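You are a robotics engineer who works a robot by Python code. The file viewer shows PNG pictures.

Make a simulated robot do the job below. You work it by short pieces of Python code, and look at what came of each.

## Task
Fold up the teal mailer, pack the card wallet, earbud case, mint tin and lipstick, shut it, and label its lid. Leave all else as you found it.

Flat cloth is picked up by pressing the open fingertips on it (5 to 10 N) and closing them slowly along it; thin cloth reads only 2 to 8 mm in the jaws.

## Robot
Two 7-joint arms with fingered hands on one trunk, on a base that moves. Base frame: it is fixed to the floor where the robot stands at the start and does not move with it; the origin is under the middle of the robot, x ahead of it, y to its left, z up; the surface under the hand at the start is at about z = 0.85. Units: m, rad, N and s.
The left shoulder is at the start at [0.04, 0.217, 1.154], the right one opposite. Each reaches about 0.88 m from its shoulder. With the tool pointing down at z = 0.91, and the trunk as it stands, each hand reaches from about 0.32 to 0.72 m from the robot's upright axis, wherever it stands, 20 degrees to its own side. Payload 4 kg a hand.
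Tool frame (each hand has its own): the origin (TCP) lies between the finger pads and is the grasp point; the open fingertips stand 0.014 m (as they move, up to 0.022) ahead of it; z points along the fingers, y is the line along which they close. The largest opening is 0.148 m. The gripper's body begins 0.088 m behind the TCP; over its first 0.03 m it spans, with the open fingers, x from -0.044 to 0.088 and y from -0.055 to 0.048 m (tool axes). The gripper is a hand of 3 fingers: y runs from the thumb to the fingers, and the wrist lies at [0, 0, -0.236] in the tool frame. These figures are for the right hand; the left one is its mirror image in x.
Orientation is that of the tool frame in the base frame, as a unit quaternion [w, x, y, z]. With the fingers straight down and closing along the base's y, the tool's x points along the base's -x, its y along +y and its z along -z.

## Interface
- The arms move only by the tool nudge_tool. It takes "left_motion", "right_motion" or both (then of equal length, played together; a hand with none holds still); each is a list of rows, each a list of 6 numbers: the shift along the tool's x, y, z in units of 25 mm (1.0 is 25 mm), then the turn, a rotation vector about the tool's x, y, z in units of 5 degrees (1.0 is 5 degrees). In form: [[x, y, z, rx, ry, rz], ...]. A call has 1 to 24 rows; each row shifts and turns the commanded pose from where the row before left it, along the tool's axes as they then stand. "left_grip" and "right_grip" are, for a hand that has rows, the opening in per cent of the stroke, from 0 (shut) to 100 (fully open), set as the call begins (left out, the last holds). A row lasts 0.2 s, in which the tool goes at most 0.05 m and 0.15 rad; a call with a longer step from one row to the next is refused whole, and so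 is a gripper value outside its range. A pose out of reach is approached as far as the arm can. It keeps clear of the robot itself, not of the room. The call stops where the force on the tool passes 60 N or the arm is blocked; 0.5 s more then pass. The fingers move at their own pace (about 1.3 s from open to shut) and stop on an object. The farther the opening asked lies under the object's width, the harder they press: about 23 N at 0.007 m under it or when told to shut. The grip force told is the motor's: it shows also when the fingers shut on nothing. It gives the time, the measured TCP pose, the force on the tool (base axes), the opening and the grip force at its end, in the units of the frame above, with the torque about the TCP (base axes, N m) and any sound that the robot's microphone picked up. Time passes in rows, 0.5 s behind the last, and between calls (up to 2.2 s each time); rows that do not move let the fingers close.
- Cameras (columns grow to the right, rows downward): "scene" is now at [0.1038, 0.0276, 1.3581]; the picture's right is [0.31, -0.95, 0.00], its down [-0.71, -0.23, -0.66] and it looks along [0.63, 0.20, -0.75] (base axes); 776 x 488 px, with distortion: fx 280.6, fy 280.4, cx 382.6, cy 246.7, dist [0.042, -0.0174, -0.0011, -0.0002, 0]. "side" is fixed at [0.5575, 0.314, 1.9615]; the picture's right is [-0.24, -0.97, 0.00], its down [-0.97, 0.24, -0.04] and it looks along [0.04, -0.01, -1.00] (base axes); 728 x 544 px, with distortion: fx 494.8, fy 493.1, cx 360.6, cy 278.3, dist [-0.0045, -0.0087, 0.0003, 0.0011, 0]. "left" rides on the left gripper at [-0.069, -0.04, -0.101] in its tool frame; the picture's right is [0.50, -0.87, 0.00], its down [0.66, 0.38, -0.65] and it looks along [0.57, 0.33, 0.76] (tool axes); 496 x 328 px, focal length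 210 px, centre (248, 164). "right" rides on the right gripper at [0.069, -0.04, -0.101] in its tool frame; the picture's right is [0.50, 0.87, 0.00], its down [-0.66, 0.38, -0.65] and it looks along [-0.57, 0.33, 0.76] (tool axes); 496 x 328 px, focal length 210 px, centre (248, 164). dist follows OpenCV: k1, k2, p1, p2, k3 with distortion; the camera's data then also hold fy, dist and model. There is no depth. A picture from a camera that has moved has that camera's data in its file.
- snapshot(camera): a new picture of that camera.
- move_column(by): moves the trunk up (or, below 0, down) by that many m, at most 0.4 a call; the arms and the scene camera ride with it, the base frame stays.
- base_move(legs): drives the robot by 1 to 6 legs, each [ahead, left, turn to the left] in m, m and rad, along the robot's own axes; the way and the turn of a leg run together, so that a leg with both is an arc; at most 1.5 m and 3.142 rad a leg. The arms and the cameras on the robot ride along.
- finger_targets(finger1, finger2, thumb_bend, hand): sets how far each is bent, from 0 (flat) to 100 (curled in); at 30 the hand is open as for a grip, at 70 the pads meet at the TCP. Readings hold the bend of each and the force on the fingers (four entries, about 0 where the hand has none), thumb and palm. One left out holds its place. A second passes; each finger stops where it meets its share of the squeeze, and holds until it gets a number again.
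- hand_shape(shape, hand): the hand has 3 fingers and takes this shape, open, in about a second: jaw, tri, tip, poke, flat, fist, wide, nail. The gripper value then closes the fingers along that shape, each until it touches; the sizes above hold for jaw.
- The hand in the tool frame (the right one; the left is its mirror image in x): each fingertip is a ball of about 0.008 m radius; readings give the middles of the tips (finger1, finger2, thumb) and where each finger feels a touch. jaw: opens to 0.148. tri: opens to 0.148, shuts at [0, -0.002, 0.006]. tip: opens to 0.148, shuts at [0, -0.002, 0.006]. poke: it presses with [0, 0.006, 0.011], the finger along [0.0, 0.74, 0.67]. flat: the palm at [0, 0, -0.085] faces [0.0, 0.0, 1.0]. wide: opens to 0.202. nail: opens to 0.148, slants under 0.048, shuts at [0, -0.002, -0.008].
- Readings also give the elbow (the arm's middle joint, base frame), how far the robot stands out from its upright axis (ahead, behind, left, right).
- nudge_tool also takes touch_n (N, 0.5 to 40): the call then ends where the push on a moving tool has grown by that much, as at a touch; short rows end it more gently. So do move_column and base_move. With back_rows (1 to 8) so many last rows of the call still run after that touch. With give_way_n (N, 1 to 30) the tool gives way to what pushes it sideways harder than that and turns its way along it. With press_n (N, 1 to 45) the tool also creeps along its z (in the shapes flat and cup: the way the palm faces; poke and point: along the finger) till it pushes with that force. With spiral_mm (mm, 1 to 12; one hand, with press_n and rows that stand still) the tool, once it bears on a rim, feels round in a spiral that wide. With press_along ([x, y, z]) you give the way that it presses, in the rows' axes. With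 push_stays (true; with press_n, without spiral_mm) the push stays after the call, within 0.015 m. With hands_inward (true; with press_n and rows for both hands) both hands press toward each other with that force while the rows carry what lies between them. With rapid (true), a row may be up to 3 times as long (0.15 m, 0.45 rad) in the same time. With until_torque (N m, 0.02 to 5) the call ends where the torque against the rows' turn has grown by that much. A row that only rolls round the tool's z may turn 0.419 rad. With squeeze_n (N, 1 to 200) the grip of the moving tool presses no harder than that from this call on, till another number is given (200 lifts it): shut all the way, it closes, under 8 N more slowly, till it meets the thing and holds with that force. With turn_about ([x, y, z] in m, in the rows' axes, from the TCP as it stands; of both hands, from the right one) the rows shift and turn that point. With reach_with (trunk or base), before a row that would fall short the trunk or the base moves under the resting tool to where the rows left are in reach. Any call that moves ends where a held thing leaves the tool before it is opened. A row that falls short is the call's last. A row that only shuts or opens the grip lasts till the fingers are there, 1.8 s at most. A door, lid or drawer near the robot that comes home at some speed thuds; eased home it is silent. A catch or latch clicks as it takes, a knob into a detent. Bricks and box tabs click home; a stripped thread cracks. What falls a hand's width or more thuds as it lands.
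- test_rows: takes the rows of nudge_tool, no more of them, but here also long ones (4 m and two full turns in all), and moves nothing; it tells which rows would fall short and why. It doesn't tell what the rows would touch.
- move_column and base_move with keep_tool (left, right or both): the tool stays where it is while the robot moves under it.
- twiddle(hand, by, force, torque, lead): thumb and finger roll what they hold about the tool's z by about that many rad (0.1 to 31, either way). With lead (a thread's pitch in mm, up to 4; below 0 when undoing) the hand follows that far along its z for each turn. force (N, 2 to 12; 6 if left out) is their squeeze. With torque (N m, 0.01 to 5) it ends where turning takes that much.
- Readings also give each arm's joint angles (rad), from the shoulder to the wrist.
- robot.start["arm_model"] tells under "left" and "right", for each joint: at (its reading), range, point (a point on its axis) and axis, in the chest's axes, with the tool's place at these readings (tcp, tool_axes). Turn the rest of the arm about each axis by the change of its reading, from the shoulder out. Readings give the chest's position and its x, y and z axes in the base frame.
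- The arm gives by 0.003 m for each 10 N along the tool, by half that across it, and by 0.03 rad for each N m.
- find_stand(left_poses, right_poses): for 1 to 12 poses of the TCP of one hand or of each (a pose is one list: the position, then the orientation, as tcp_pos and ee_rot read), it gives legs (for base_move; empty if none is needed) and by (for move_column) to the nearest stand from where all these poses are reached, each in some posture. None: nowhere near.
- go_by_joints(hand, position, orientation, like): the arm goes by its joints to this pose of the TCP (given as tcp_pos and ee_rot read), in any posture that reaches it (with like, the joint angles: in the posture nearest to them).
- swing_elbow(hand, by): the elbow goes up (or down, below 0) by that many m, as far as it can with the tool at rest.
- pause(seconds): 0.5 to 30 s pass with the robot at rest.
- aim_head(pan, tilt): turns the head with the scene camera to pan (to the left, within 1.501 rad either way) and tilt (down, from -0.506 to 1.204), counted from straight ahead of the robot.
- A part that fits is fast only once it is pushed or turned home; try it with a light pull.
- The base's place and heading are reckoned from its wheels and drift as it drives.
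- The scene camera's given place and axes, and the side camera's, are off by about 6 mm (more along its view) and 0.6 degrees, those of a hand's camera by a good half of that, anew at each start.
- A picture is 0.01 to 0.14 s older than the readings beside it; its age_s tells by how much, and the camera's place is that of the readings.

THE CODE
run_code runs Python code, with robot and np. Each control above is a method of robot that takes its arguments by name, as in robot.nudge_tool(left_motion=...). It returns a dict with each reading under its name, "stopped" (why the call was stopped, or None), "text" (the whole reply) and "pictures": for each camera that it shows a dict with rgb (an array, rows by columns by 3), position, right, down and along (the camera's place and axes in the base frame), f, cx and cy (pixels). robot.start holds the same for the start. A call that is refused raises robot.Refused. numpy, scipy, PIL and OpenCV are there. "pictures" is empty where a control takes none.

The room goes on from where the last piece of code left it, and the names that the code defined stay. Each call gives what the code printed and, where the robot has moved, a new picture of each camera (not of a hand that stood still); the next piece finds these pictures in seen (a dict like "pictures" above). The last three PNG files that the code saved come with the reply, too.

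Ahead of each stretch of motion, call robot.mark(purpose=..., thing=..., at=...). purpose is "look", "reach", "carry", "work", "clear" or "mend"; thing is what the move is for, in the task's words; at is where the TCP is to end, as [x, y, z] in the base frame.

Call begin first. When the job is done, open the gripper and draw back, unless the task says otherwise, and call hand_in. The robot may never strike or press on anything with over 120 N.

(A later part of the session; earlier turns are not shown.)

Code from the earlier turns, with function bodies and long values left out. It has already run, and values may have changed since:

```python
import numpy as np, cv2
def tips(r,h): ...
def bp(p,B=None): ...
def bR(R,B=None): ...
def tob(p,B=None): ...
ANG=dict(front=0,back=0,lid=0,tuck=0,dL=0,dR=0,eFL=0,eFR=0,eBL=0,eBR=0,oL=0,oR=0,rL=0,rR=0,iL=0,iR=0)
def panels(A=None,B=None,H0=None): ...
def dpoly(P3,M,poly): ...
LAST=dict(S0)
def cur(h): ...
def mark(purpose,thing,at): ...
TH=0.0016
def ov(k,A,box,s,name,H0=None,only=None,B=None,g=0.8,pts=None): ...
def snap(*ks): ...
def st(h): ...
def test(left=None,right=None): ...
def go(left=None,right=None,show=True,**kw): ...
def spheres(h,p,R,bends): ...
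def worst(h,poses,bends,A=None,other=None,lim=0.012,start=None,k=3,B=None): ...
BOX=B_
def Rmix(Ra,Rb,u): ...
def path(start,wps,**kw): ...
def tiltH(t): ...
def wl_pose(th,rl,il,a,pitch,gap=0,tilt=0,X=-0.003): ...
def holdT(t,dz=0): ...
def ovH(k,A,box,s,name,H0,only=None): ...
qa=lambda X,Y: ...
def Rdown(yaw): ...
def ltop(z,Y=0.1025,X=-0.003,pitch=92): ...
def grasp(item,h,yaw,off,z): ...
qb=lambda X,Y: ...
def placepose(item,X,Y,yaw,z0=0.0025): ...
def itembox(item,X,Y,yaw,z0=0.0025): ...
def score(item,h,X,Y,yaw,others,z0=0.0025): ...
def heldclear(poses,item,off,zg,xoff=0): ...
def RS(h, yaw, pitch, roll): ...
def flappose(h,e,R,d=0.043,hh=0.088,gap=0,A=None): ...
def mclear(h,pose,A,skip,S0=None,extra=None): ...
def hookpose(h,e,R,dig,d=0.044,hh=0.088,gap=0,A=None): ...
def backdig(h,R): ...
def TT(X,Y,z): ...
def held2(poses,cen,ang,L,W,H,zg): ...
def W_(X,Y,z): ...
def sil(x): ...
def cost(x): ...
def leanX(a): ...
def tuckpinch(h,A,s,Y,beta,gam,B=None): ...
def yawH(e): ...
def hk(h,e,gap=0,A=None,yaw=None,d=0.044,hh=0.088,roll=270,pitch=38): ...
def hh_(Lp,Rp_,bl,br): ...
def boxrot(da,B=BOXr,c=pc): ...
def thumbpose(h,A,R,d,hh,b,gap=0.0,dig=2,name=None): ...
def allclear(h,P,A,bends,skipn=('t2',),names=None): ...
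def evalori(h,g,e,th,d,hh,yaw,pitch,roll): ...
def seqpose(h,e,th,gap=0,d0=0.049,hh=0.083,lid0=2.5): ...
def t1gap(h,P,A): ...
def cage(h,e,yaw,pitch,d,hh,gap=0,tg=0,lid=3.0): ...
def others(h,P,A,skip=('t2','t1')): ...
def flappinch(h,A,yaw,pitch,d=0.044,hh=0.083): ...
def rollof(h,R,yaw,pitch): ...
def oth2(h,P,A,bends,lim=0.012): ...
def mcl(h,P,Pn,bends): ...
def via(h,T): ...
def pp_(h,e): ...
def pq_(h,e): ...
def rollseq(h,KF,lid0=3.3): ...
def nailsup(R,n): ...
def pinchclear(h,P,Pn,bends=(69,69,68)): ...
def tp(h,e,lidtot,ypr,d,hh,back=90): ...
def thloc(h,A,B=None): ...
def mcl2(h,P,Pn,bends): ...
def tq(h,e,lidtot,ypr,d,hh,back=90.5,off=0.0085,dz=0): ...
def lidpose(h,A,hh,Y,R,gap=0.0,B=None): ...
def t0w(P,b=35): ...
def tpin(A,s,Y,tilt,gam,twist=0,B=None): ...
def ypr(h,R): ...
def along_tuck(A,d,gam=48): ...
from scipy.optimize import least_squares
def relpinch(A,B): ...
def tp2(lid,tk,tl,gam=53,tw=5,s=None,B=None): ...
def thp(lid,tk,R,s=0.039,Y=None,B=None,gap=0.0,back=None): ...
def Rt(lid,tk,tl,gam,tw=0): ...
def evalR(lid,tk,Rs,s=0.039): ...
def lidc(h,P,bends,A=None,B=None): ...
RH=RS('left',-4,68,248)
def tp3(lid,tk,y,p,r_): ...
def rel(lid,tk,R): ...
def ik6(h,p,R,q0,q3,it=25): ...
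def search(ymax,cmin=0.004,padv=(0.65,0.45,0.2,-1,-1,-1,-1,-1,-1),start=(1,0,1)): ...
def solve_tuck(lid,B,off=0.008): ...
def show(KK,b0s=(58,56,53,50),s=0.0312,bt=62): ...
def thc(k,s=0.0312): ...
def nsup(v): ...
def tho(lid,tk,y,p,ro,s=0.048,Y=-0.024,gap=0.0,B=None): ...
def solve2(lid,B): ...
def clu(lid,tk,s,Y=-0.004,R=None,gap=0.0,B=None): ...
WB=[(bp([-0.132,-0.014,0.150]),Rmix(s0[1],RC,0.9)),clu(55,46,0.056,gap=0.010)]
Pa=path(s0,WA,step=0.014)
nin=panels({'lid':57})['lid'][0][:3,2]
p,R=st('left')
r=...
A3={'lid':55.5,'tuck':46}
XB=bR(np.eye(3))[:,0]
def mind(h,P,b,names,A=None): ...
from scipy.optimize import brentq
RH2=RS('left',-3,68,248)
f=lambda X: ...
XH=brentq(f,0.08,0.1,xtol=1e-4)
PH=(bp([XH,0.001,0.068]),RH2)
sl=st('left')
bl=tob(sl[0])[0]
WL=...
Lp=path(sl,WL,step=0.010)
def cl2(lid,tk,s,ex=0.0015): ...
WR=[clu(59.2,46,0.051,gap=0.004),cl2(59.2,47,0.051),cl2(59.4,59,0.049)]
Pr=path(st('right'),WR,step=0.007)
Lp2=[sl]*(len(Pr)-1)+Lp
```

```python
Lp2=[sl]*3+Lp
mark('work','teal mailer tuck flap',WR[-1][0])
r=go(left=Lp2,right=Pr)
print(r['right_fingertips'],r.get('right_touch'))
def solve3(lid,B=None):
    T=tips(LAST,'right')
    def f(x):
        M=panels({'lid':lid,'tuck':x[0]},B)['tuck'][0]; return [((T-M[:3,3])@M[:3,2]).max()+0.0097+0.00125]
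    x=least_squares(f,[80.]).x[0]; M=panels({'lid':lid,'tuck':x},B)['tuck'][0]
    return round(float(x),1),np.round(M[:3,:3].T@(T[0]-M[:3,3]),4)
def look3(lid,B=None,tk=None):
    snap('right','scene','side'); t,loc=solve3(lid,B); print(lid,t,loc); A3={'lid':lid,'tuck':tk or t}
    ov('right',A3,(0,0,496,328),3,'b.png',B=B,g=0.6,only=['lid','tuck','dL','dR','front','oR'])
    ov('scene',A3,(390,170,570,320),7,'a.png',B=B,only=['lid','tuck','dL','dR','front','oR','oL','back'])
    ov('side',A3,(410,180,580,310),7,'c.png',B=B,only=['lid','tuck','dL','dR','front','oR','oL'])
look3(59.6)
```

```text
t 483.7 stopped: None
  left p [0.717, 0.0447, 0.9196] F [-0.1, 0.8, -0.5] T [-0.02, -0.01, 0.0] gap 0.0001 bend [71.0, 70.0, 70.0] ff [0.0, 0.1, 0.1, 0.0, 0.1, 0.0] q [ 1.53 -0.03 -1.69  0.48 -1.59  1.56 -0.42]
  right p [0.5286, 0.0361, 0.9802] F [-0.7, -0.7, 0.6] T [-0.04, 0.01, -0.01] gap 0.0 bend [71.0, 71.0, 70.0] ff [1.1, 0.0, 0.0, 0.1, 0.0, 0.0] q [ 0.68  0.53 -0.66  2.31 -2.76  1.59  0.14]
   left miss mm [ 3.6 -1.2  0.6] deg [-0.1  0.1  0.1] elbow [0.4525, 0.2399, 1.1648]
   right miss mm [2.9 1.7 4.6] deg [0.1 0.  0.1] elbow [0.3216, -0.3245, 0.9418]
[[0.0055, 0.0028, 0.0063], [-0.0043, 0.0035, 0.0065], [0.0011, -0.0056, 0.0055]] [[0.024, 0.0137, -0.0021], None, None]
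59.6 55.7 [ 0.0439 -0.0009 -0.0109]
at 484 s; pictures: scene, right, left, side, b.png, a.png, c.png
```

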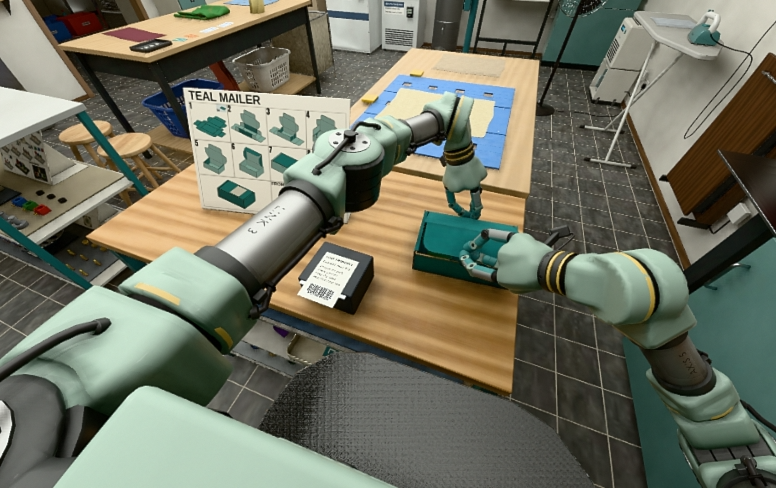

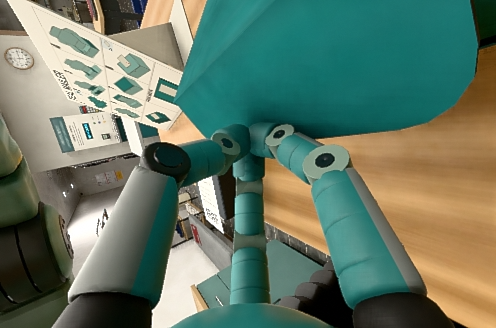

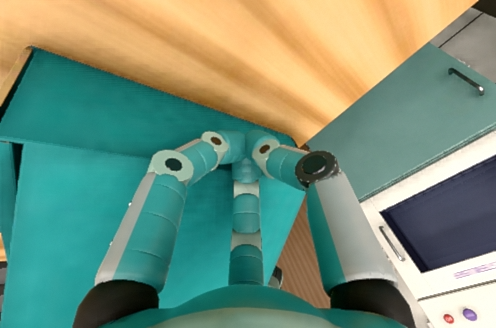

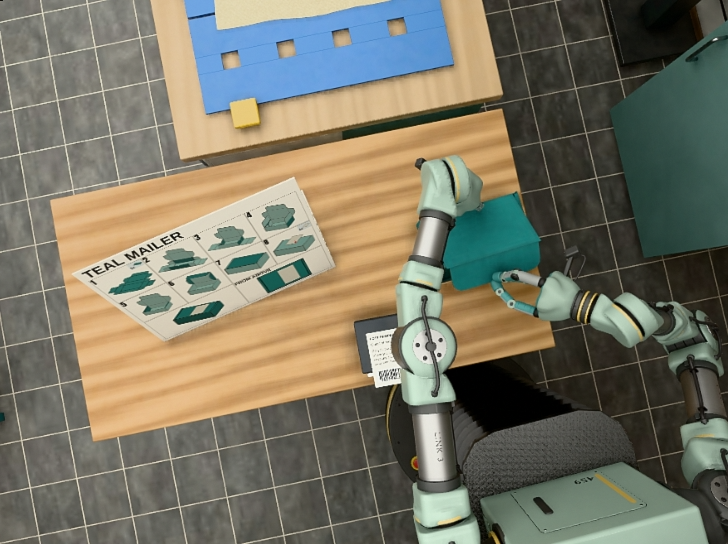

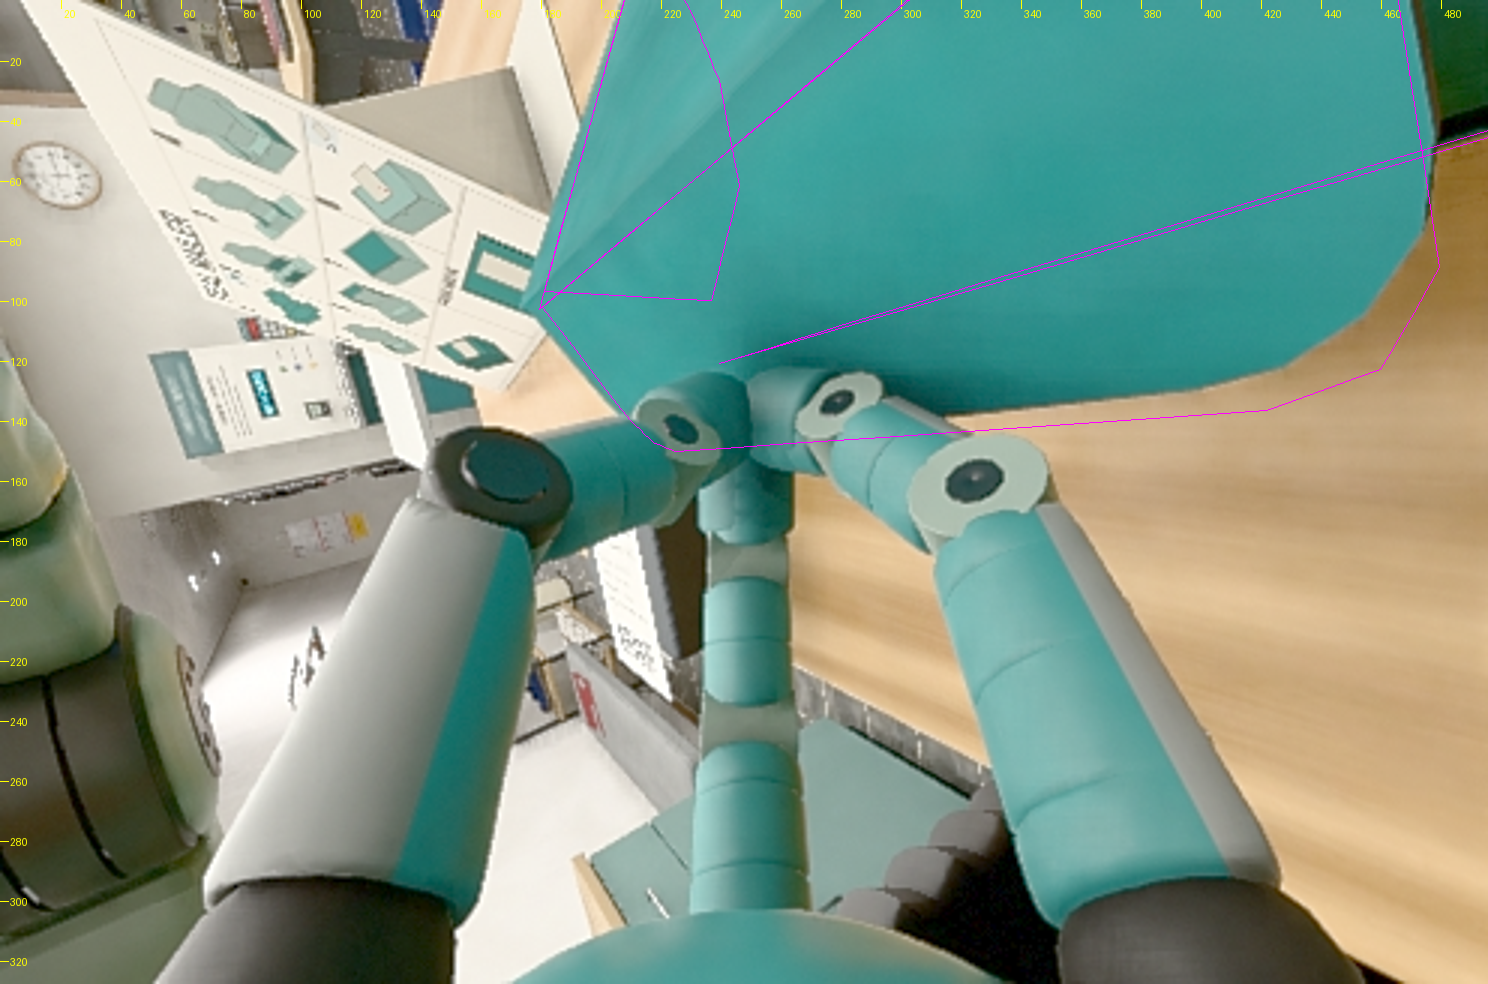

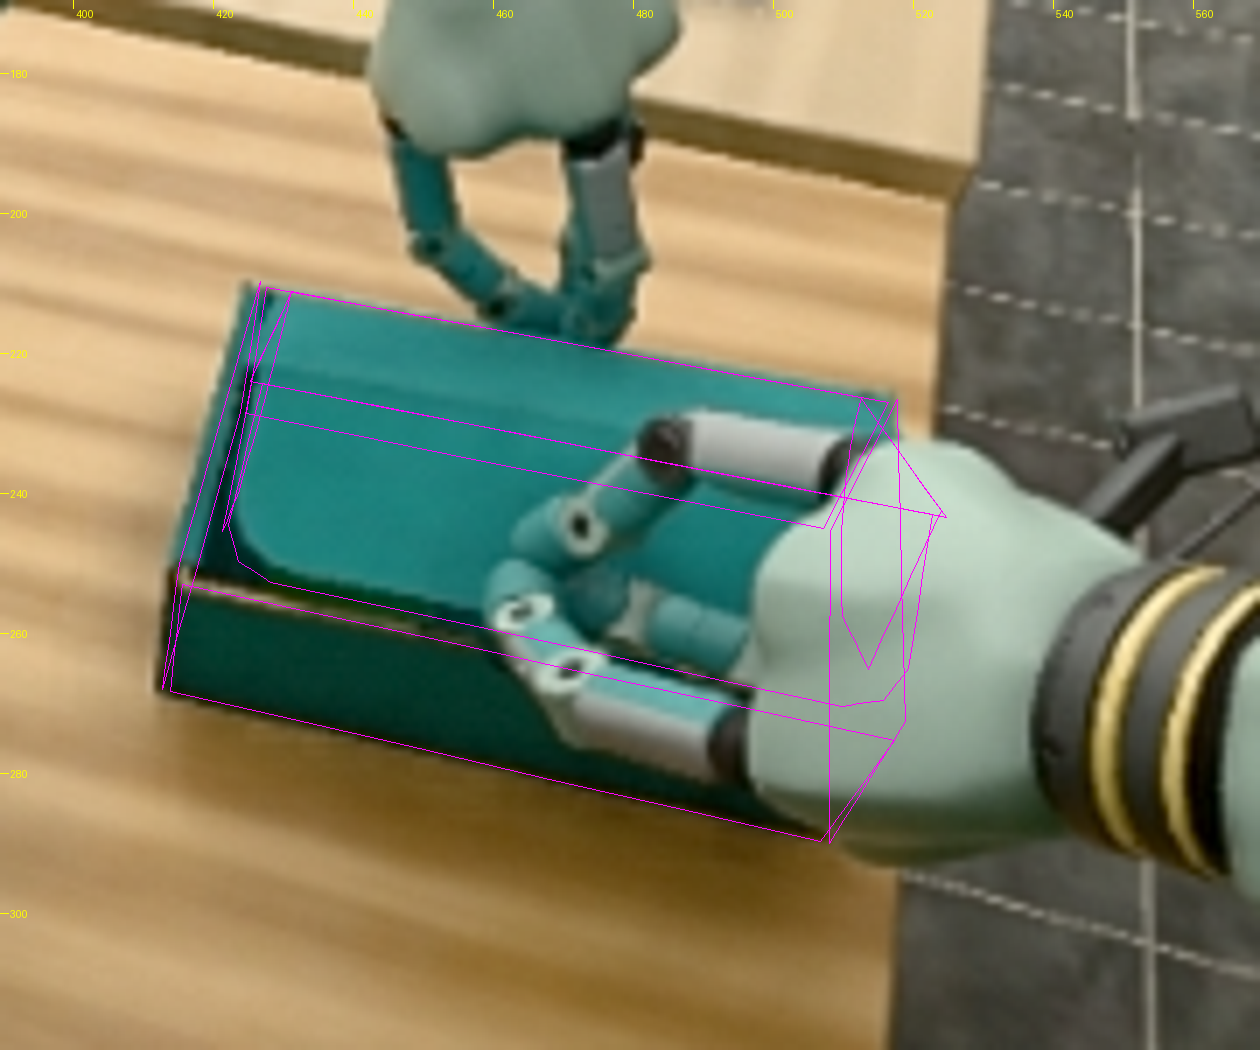

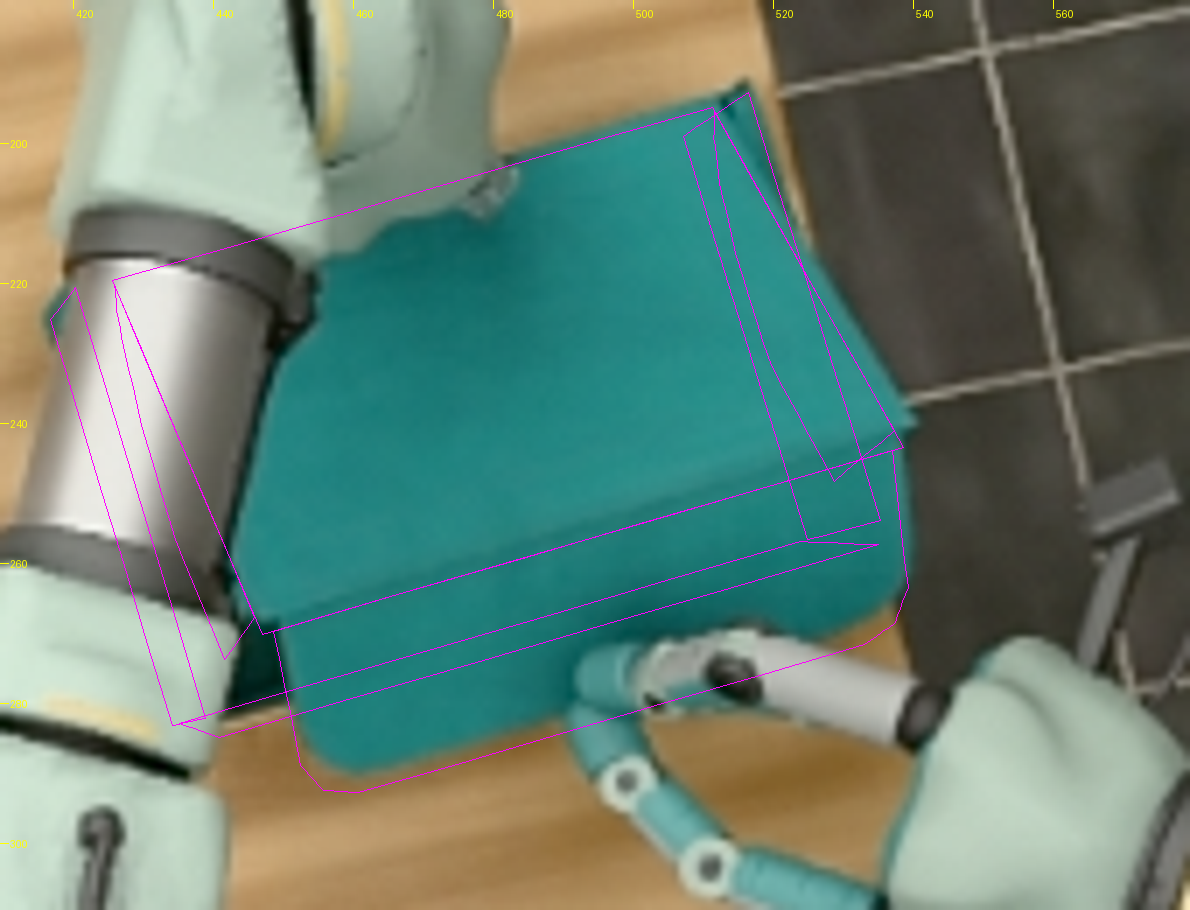

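```python
look3(57.4)
print(np.round(1000*(st('right')[0]-cur('right')[0]),1),np.round(1000*(st('left')[0]-cur('left')[0]),1))
print(mind('left',cur('left'),[70,70,70],('lid','back'),{'lid':57.4}))
snap('left'); ov('left',{'lid':57.4},(0,0,496,328),3,'c.png',only=['lid','tuck','back','oR','oL'])
print(LAST['chest position'],LAST['chest axes'])
```

```text
57.4 61.3 [ 0.0476 -0.0009 -0.0109]
[0.1 0.4 1.3] [-3.9  1.3 -0.8]
[(np.float64(4.0), 'f1-lid', array([ 0.0787, -0.0072,  0.0734])), (np.float64(4.0), 'f1-back', array([ 0.0787, -0.0072,  0.0734]))]
[0.0586, 0.0528, 1.1807] [[0.9999, 0.0163, -0.0047], [-0.0163, 0.9999, 0.0008], [0.0048, -0.0008, 1.0]]
at 484 s; pictures: scene, side, b.png, a.png, c.png
```

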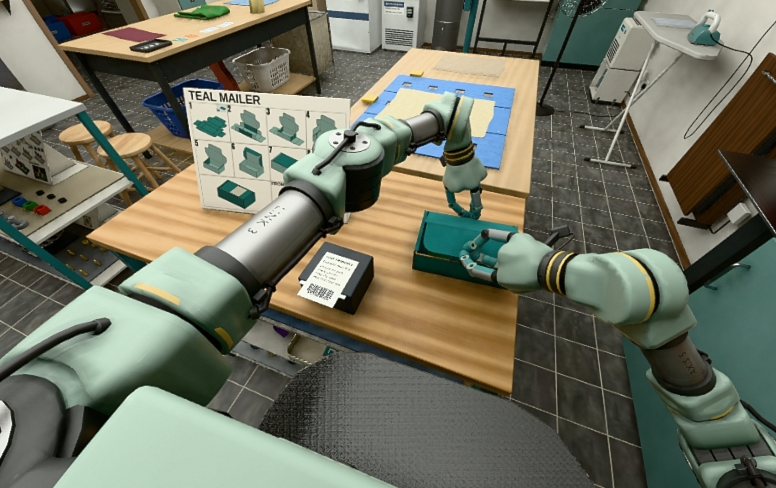

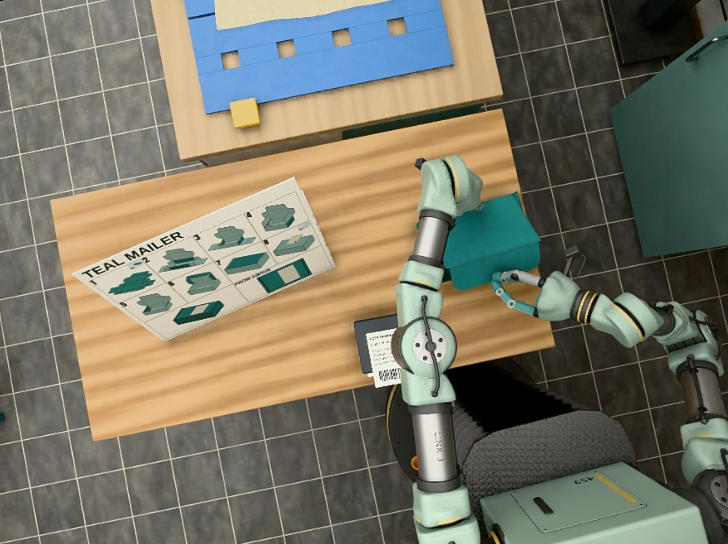

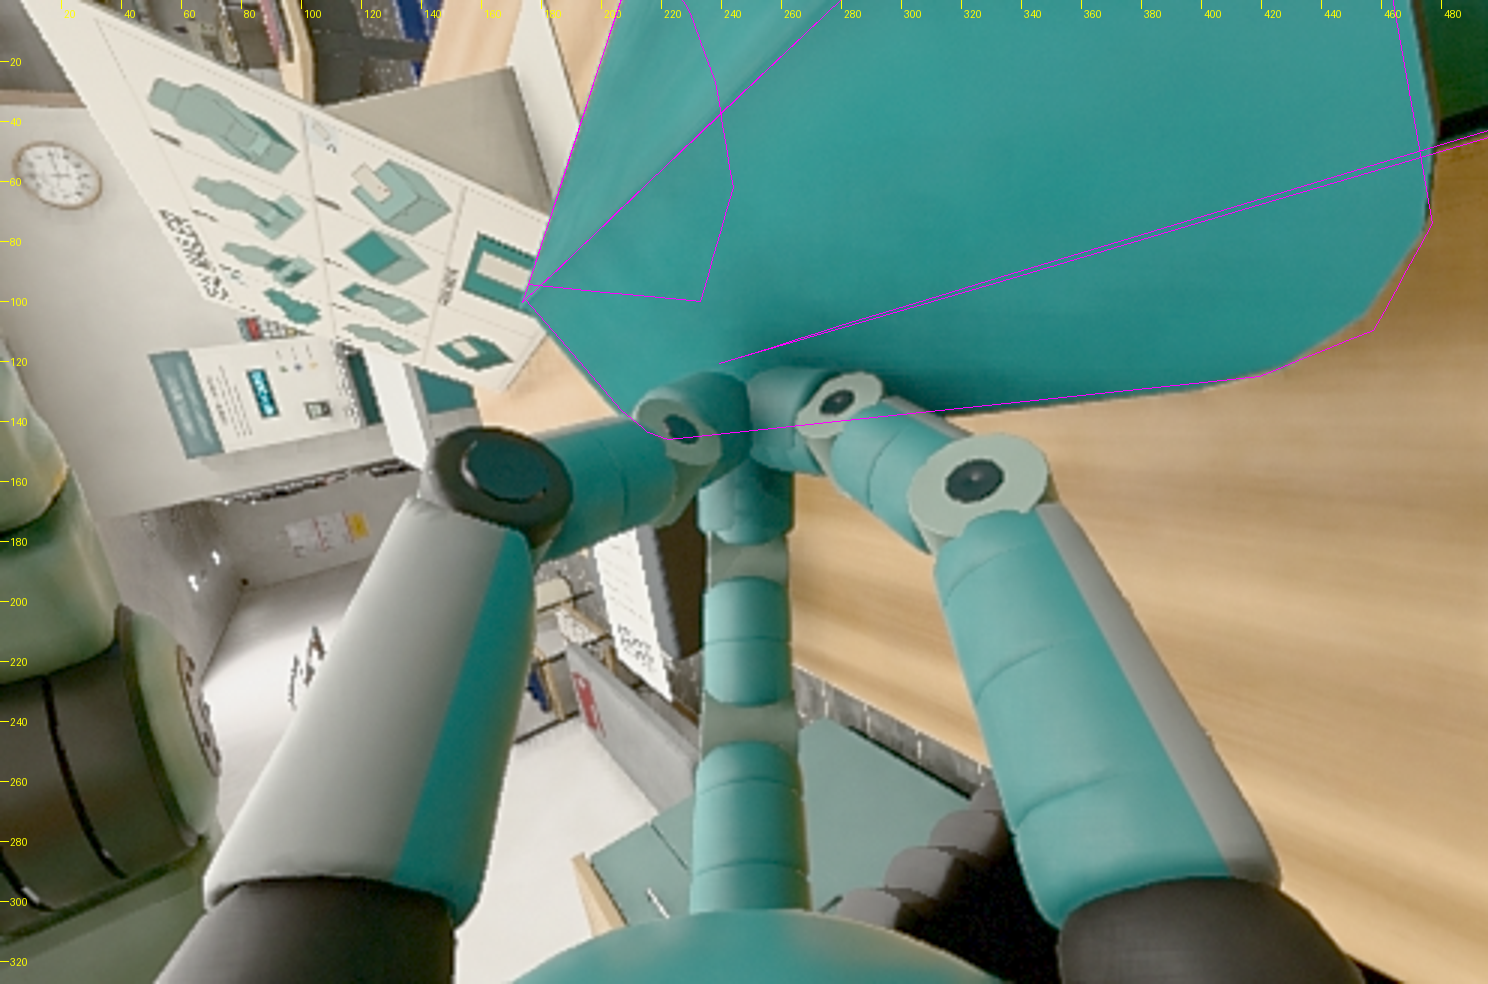

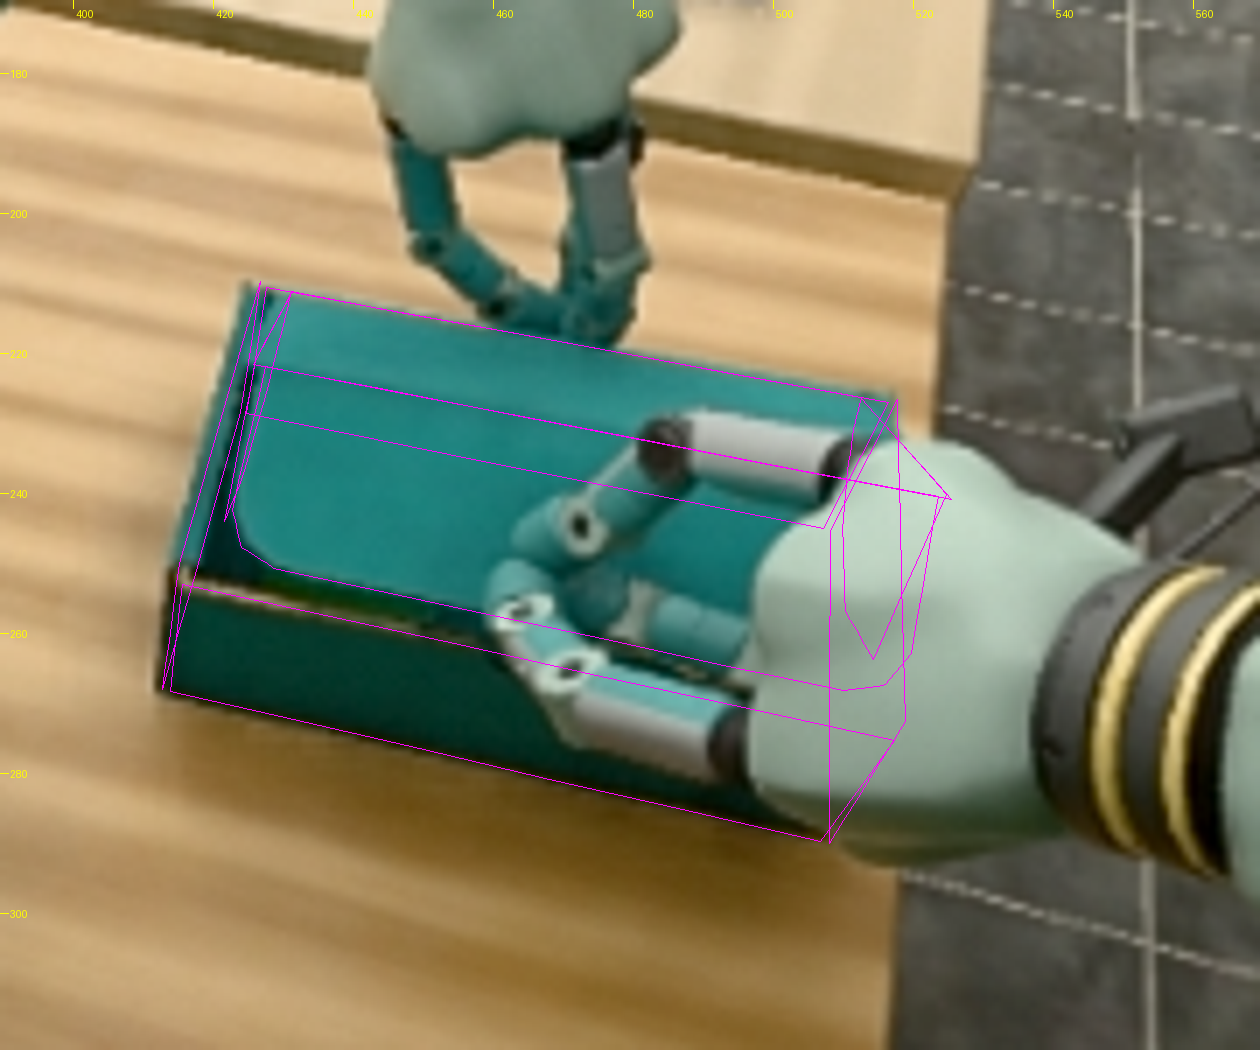

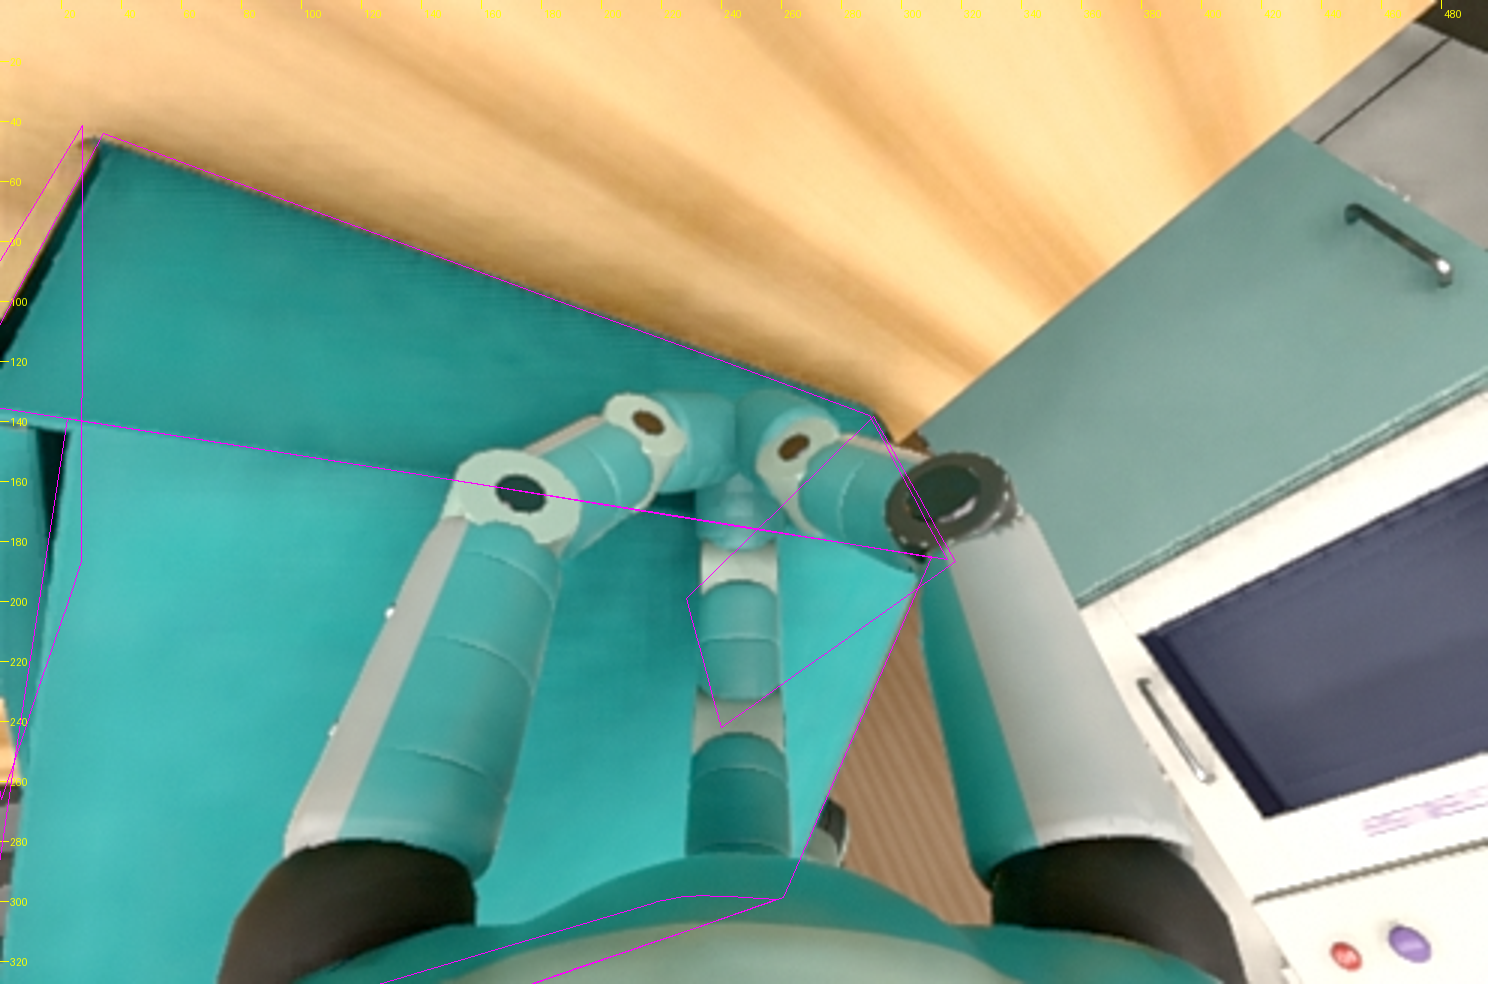

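```python
import inspect
print(ANG, BOX)
print(cur('left'), cur('right'))
```

```text
{'front': 84, 'back': 91, 'lid': 59.2, 'tuck': 46, 'dL': 89, 'dR': 89, 'eFL': 90, 'eFR': 90.0, 'eBL': 90, 'eBR': 90.0, 'oL': 90, 'oR': 90, 'rL': 90, 'rR': 90, 'iL': 90, 'iR': 90} [0.627, 0.041, 2.6]
(array([0.717 , 0.0447, 0.9196]), array([[-0.3783, -0.9257, -0.0032],
       [-0.8574,  0.3517, -0.3757],
       [ 0.3489, -0.1394, -0.9267]])) (array([0.5286, 0.0361, 0.9802]), array([[ 0.6529, -0.5843,  0.482 ],
       [-0.7017, -0.2268,  0.6754],
       [-0.2853, -0.7792, -0.5581]]))
at 484 s; pictures: none, as the robot has not moved
```

```python
ANG['lid']=57.4; ANG['tuck']=61
look3(57.4)
```

```text
57.4 61.3 [ 0.0476 -0.0009 -0.0109]
at 484 s; pictures: b.png, a.png, c.png
```

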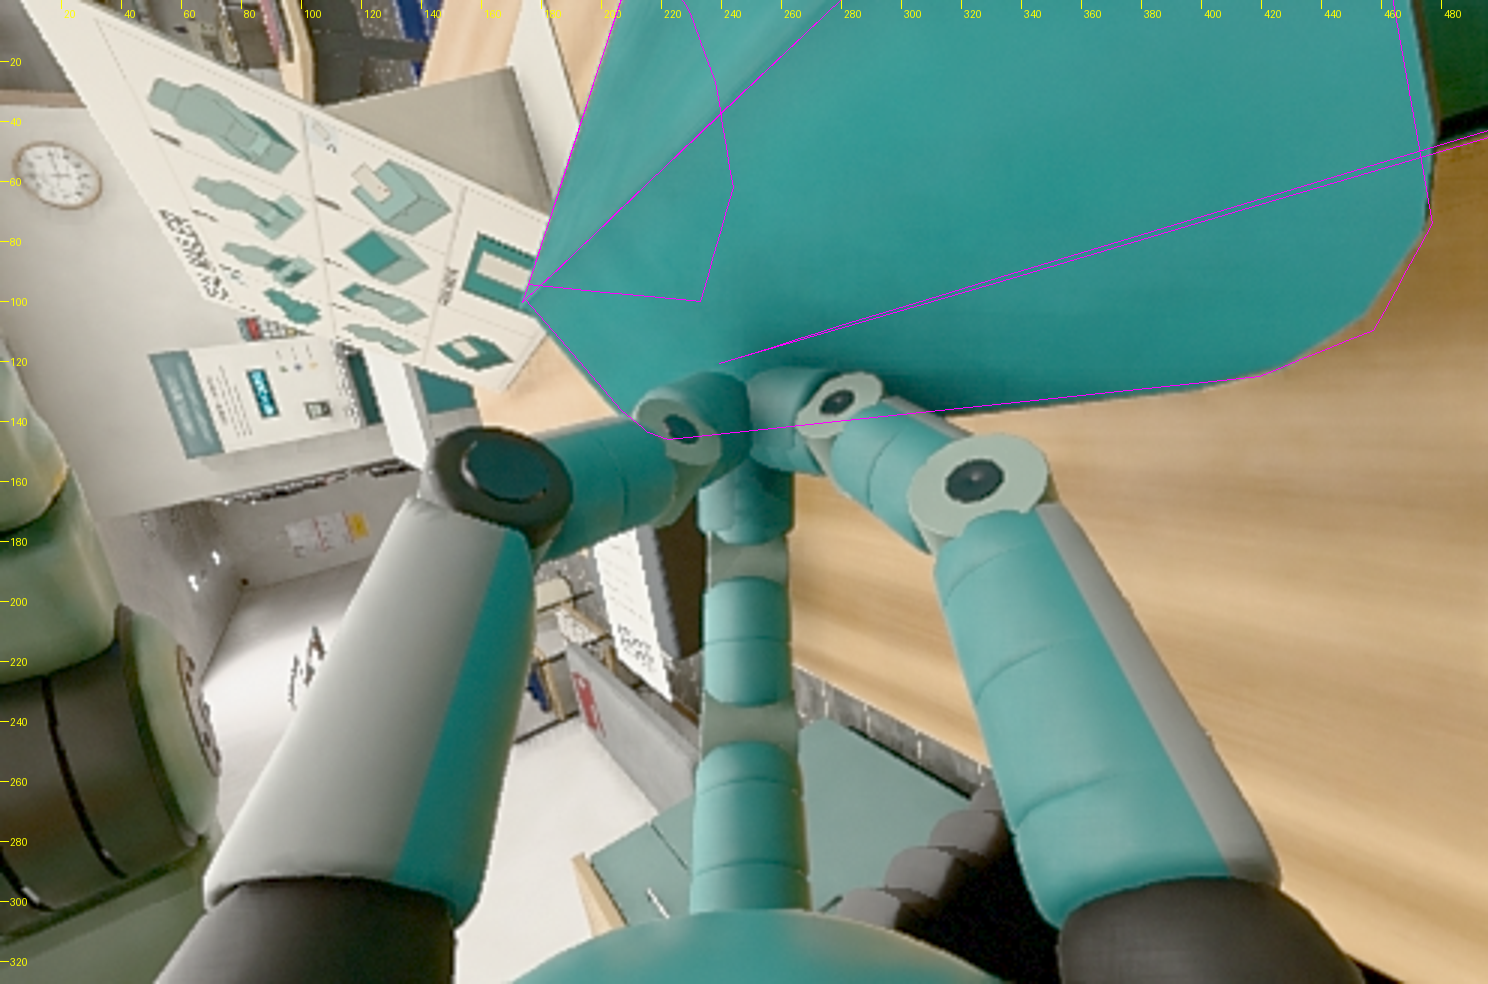

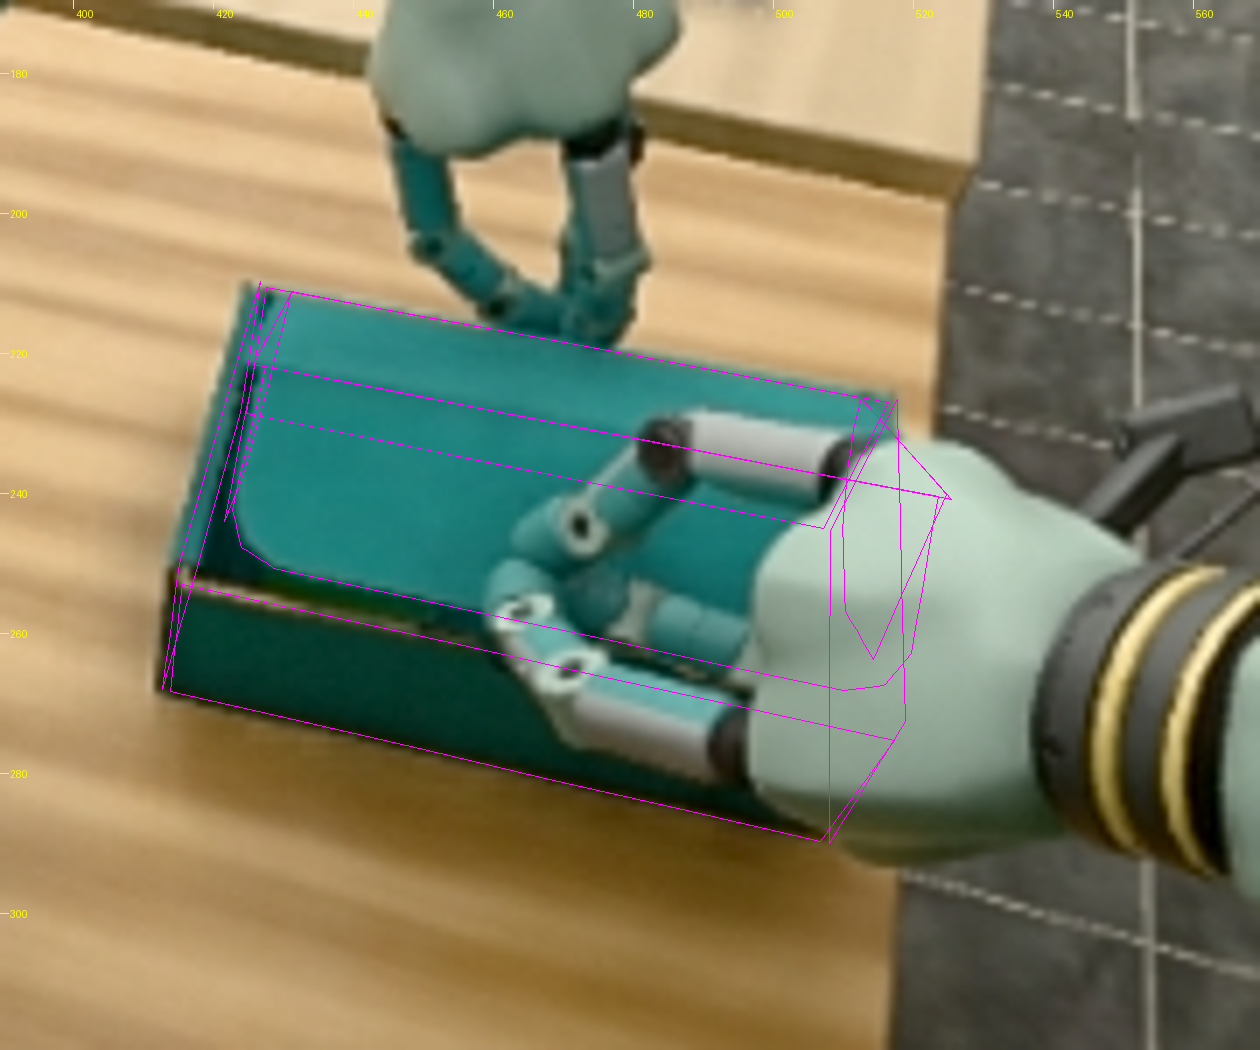

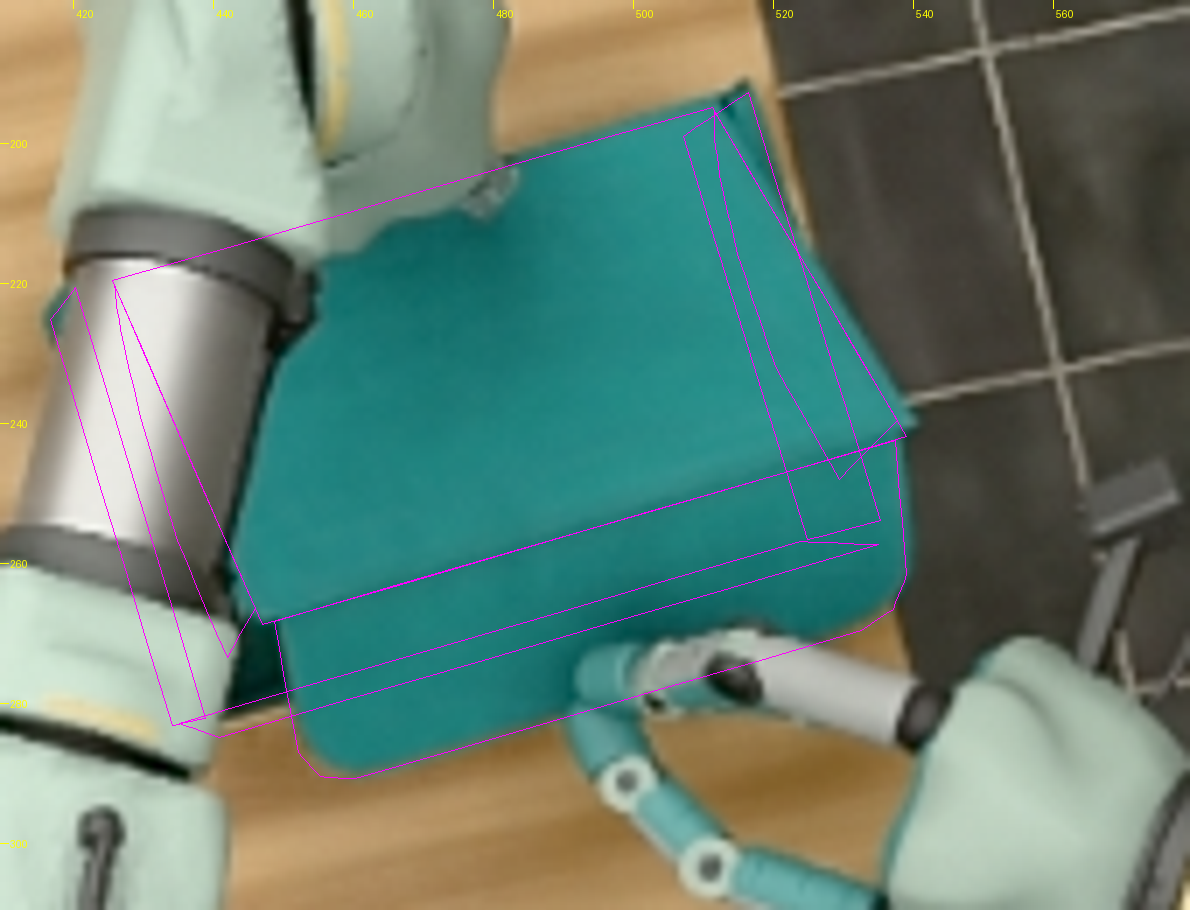

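```python
def cl3(lid,tk,s,ex=0.0015,Y=-0.001): return clu(lid,tk,s,Y=Y,gap=-ex)
wp=[cl3(57.5,66,0.0465,0.001),cl3(57.5,72,0.045),cl3(57.5,78,0.044),cl3(57.5,84,0.043)]
print([np.round(w[0],4) for w in wp], st('right')[0])
Rr=path(st('right'),wp,n=8)
pl,Rl=st('left'); tgt=(pl-0.0027*XB,Rl)
Ll=path(st('left'),[tgt],n=2,ease=False)+[tgt]*6
print(test(Ll,Rr))
mark('work','teal mailer lid tuck flap',wp[-1][0])
r=go(left=Ll,right=Rr)
look3(57.5)
```

```text
[array([0.5312, 0.0377, 0.9771]), array([0.5348, 0.0378, 0.9732]), array([0.538 , 0.038 , 0.9698]), array([0.5414, 0.0381, 0.9669])] [0.5287 0.0365 0.9815]
True
t 485.6 stopped: None
  left p [0.7144, 0.0445, 0.919] F [2.9, -0.9, 1.3] T [0.01, 0.0, 0.06] gap 0.0001 bend [71.0, 70.0, 70.0] ff [0.0, 0.0, 0.0, 0.0, 0.0, 0.0] q [ 1.53 -0.01 -1.69  0.52 -1.6   1.54 -0.39]
  right p [0.5399, 0.0379, 0.967] F [-2.0, -1.0, 1.7] T [0.01, 0.02, 0.0] gap 0.0 bend [71.0, 71.0, 70.0] ff [0.0, 0.0, 0.1, 0.1, 0.0, 0.0] q [ 0.66  0.52 -0.66  2.26 -2.74  1.54  0.11]
   left miss mm [ 4.  -1.4  0.2] deg [-0.  -0.1  0.1] elbow [0.4522, 0.2442, 1.1637]
   right miss mm [-1.5 -0.2  0.1] deg [ 0.2  0.2 -0. ] elbow [0.3198, -0.3234, 0.939]
57.5 83.2 [ 0.0431  0.0004 -0.0109]
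at 486 s; pictures: scene, right, side, b.png, a.png, c.png
```

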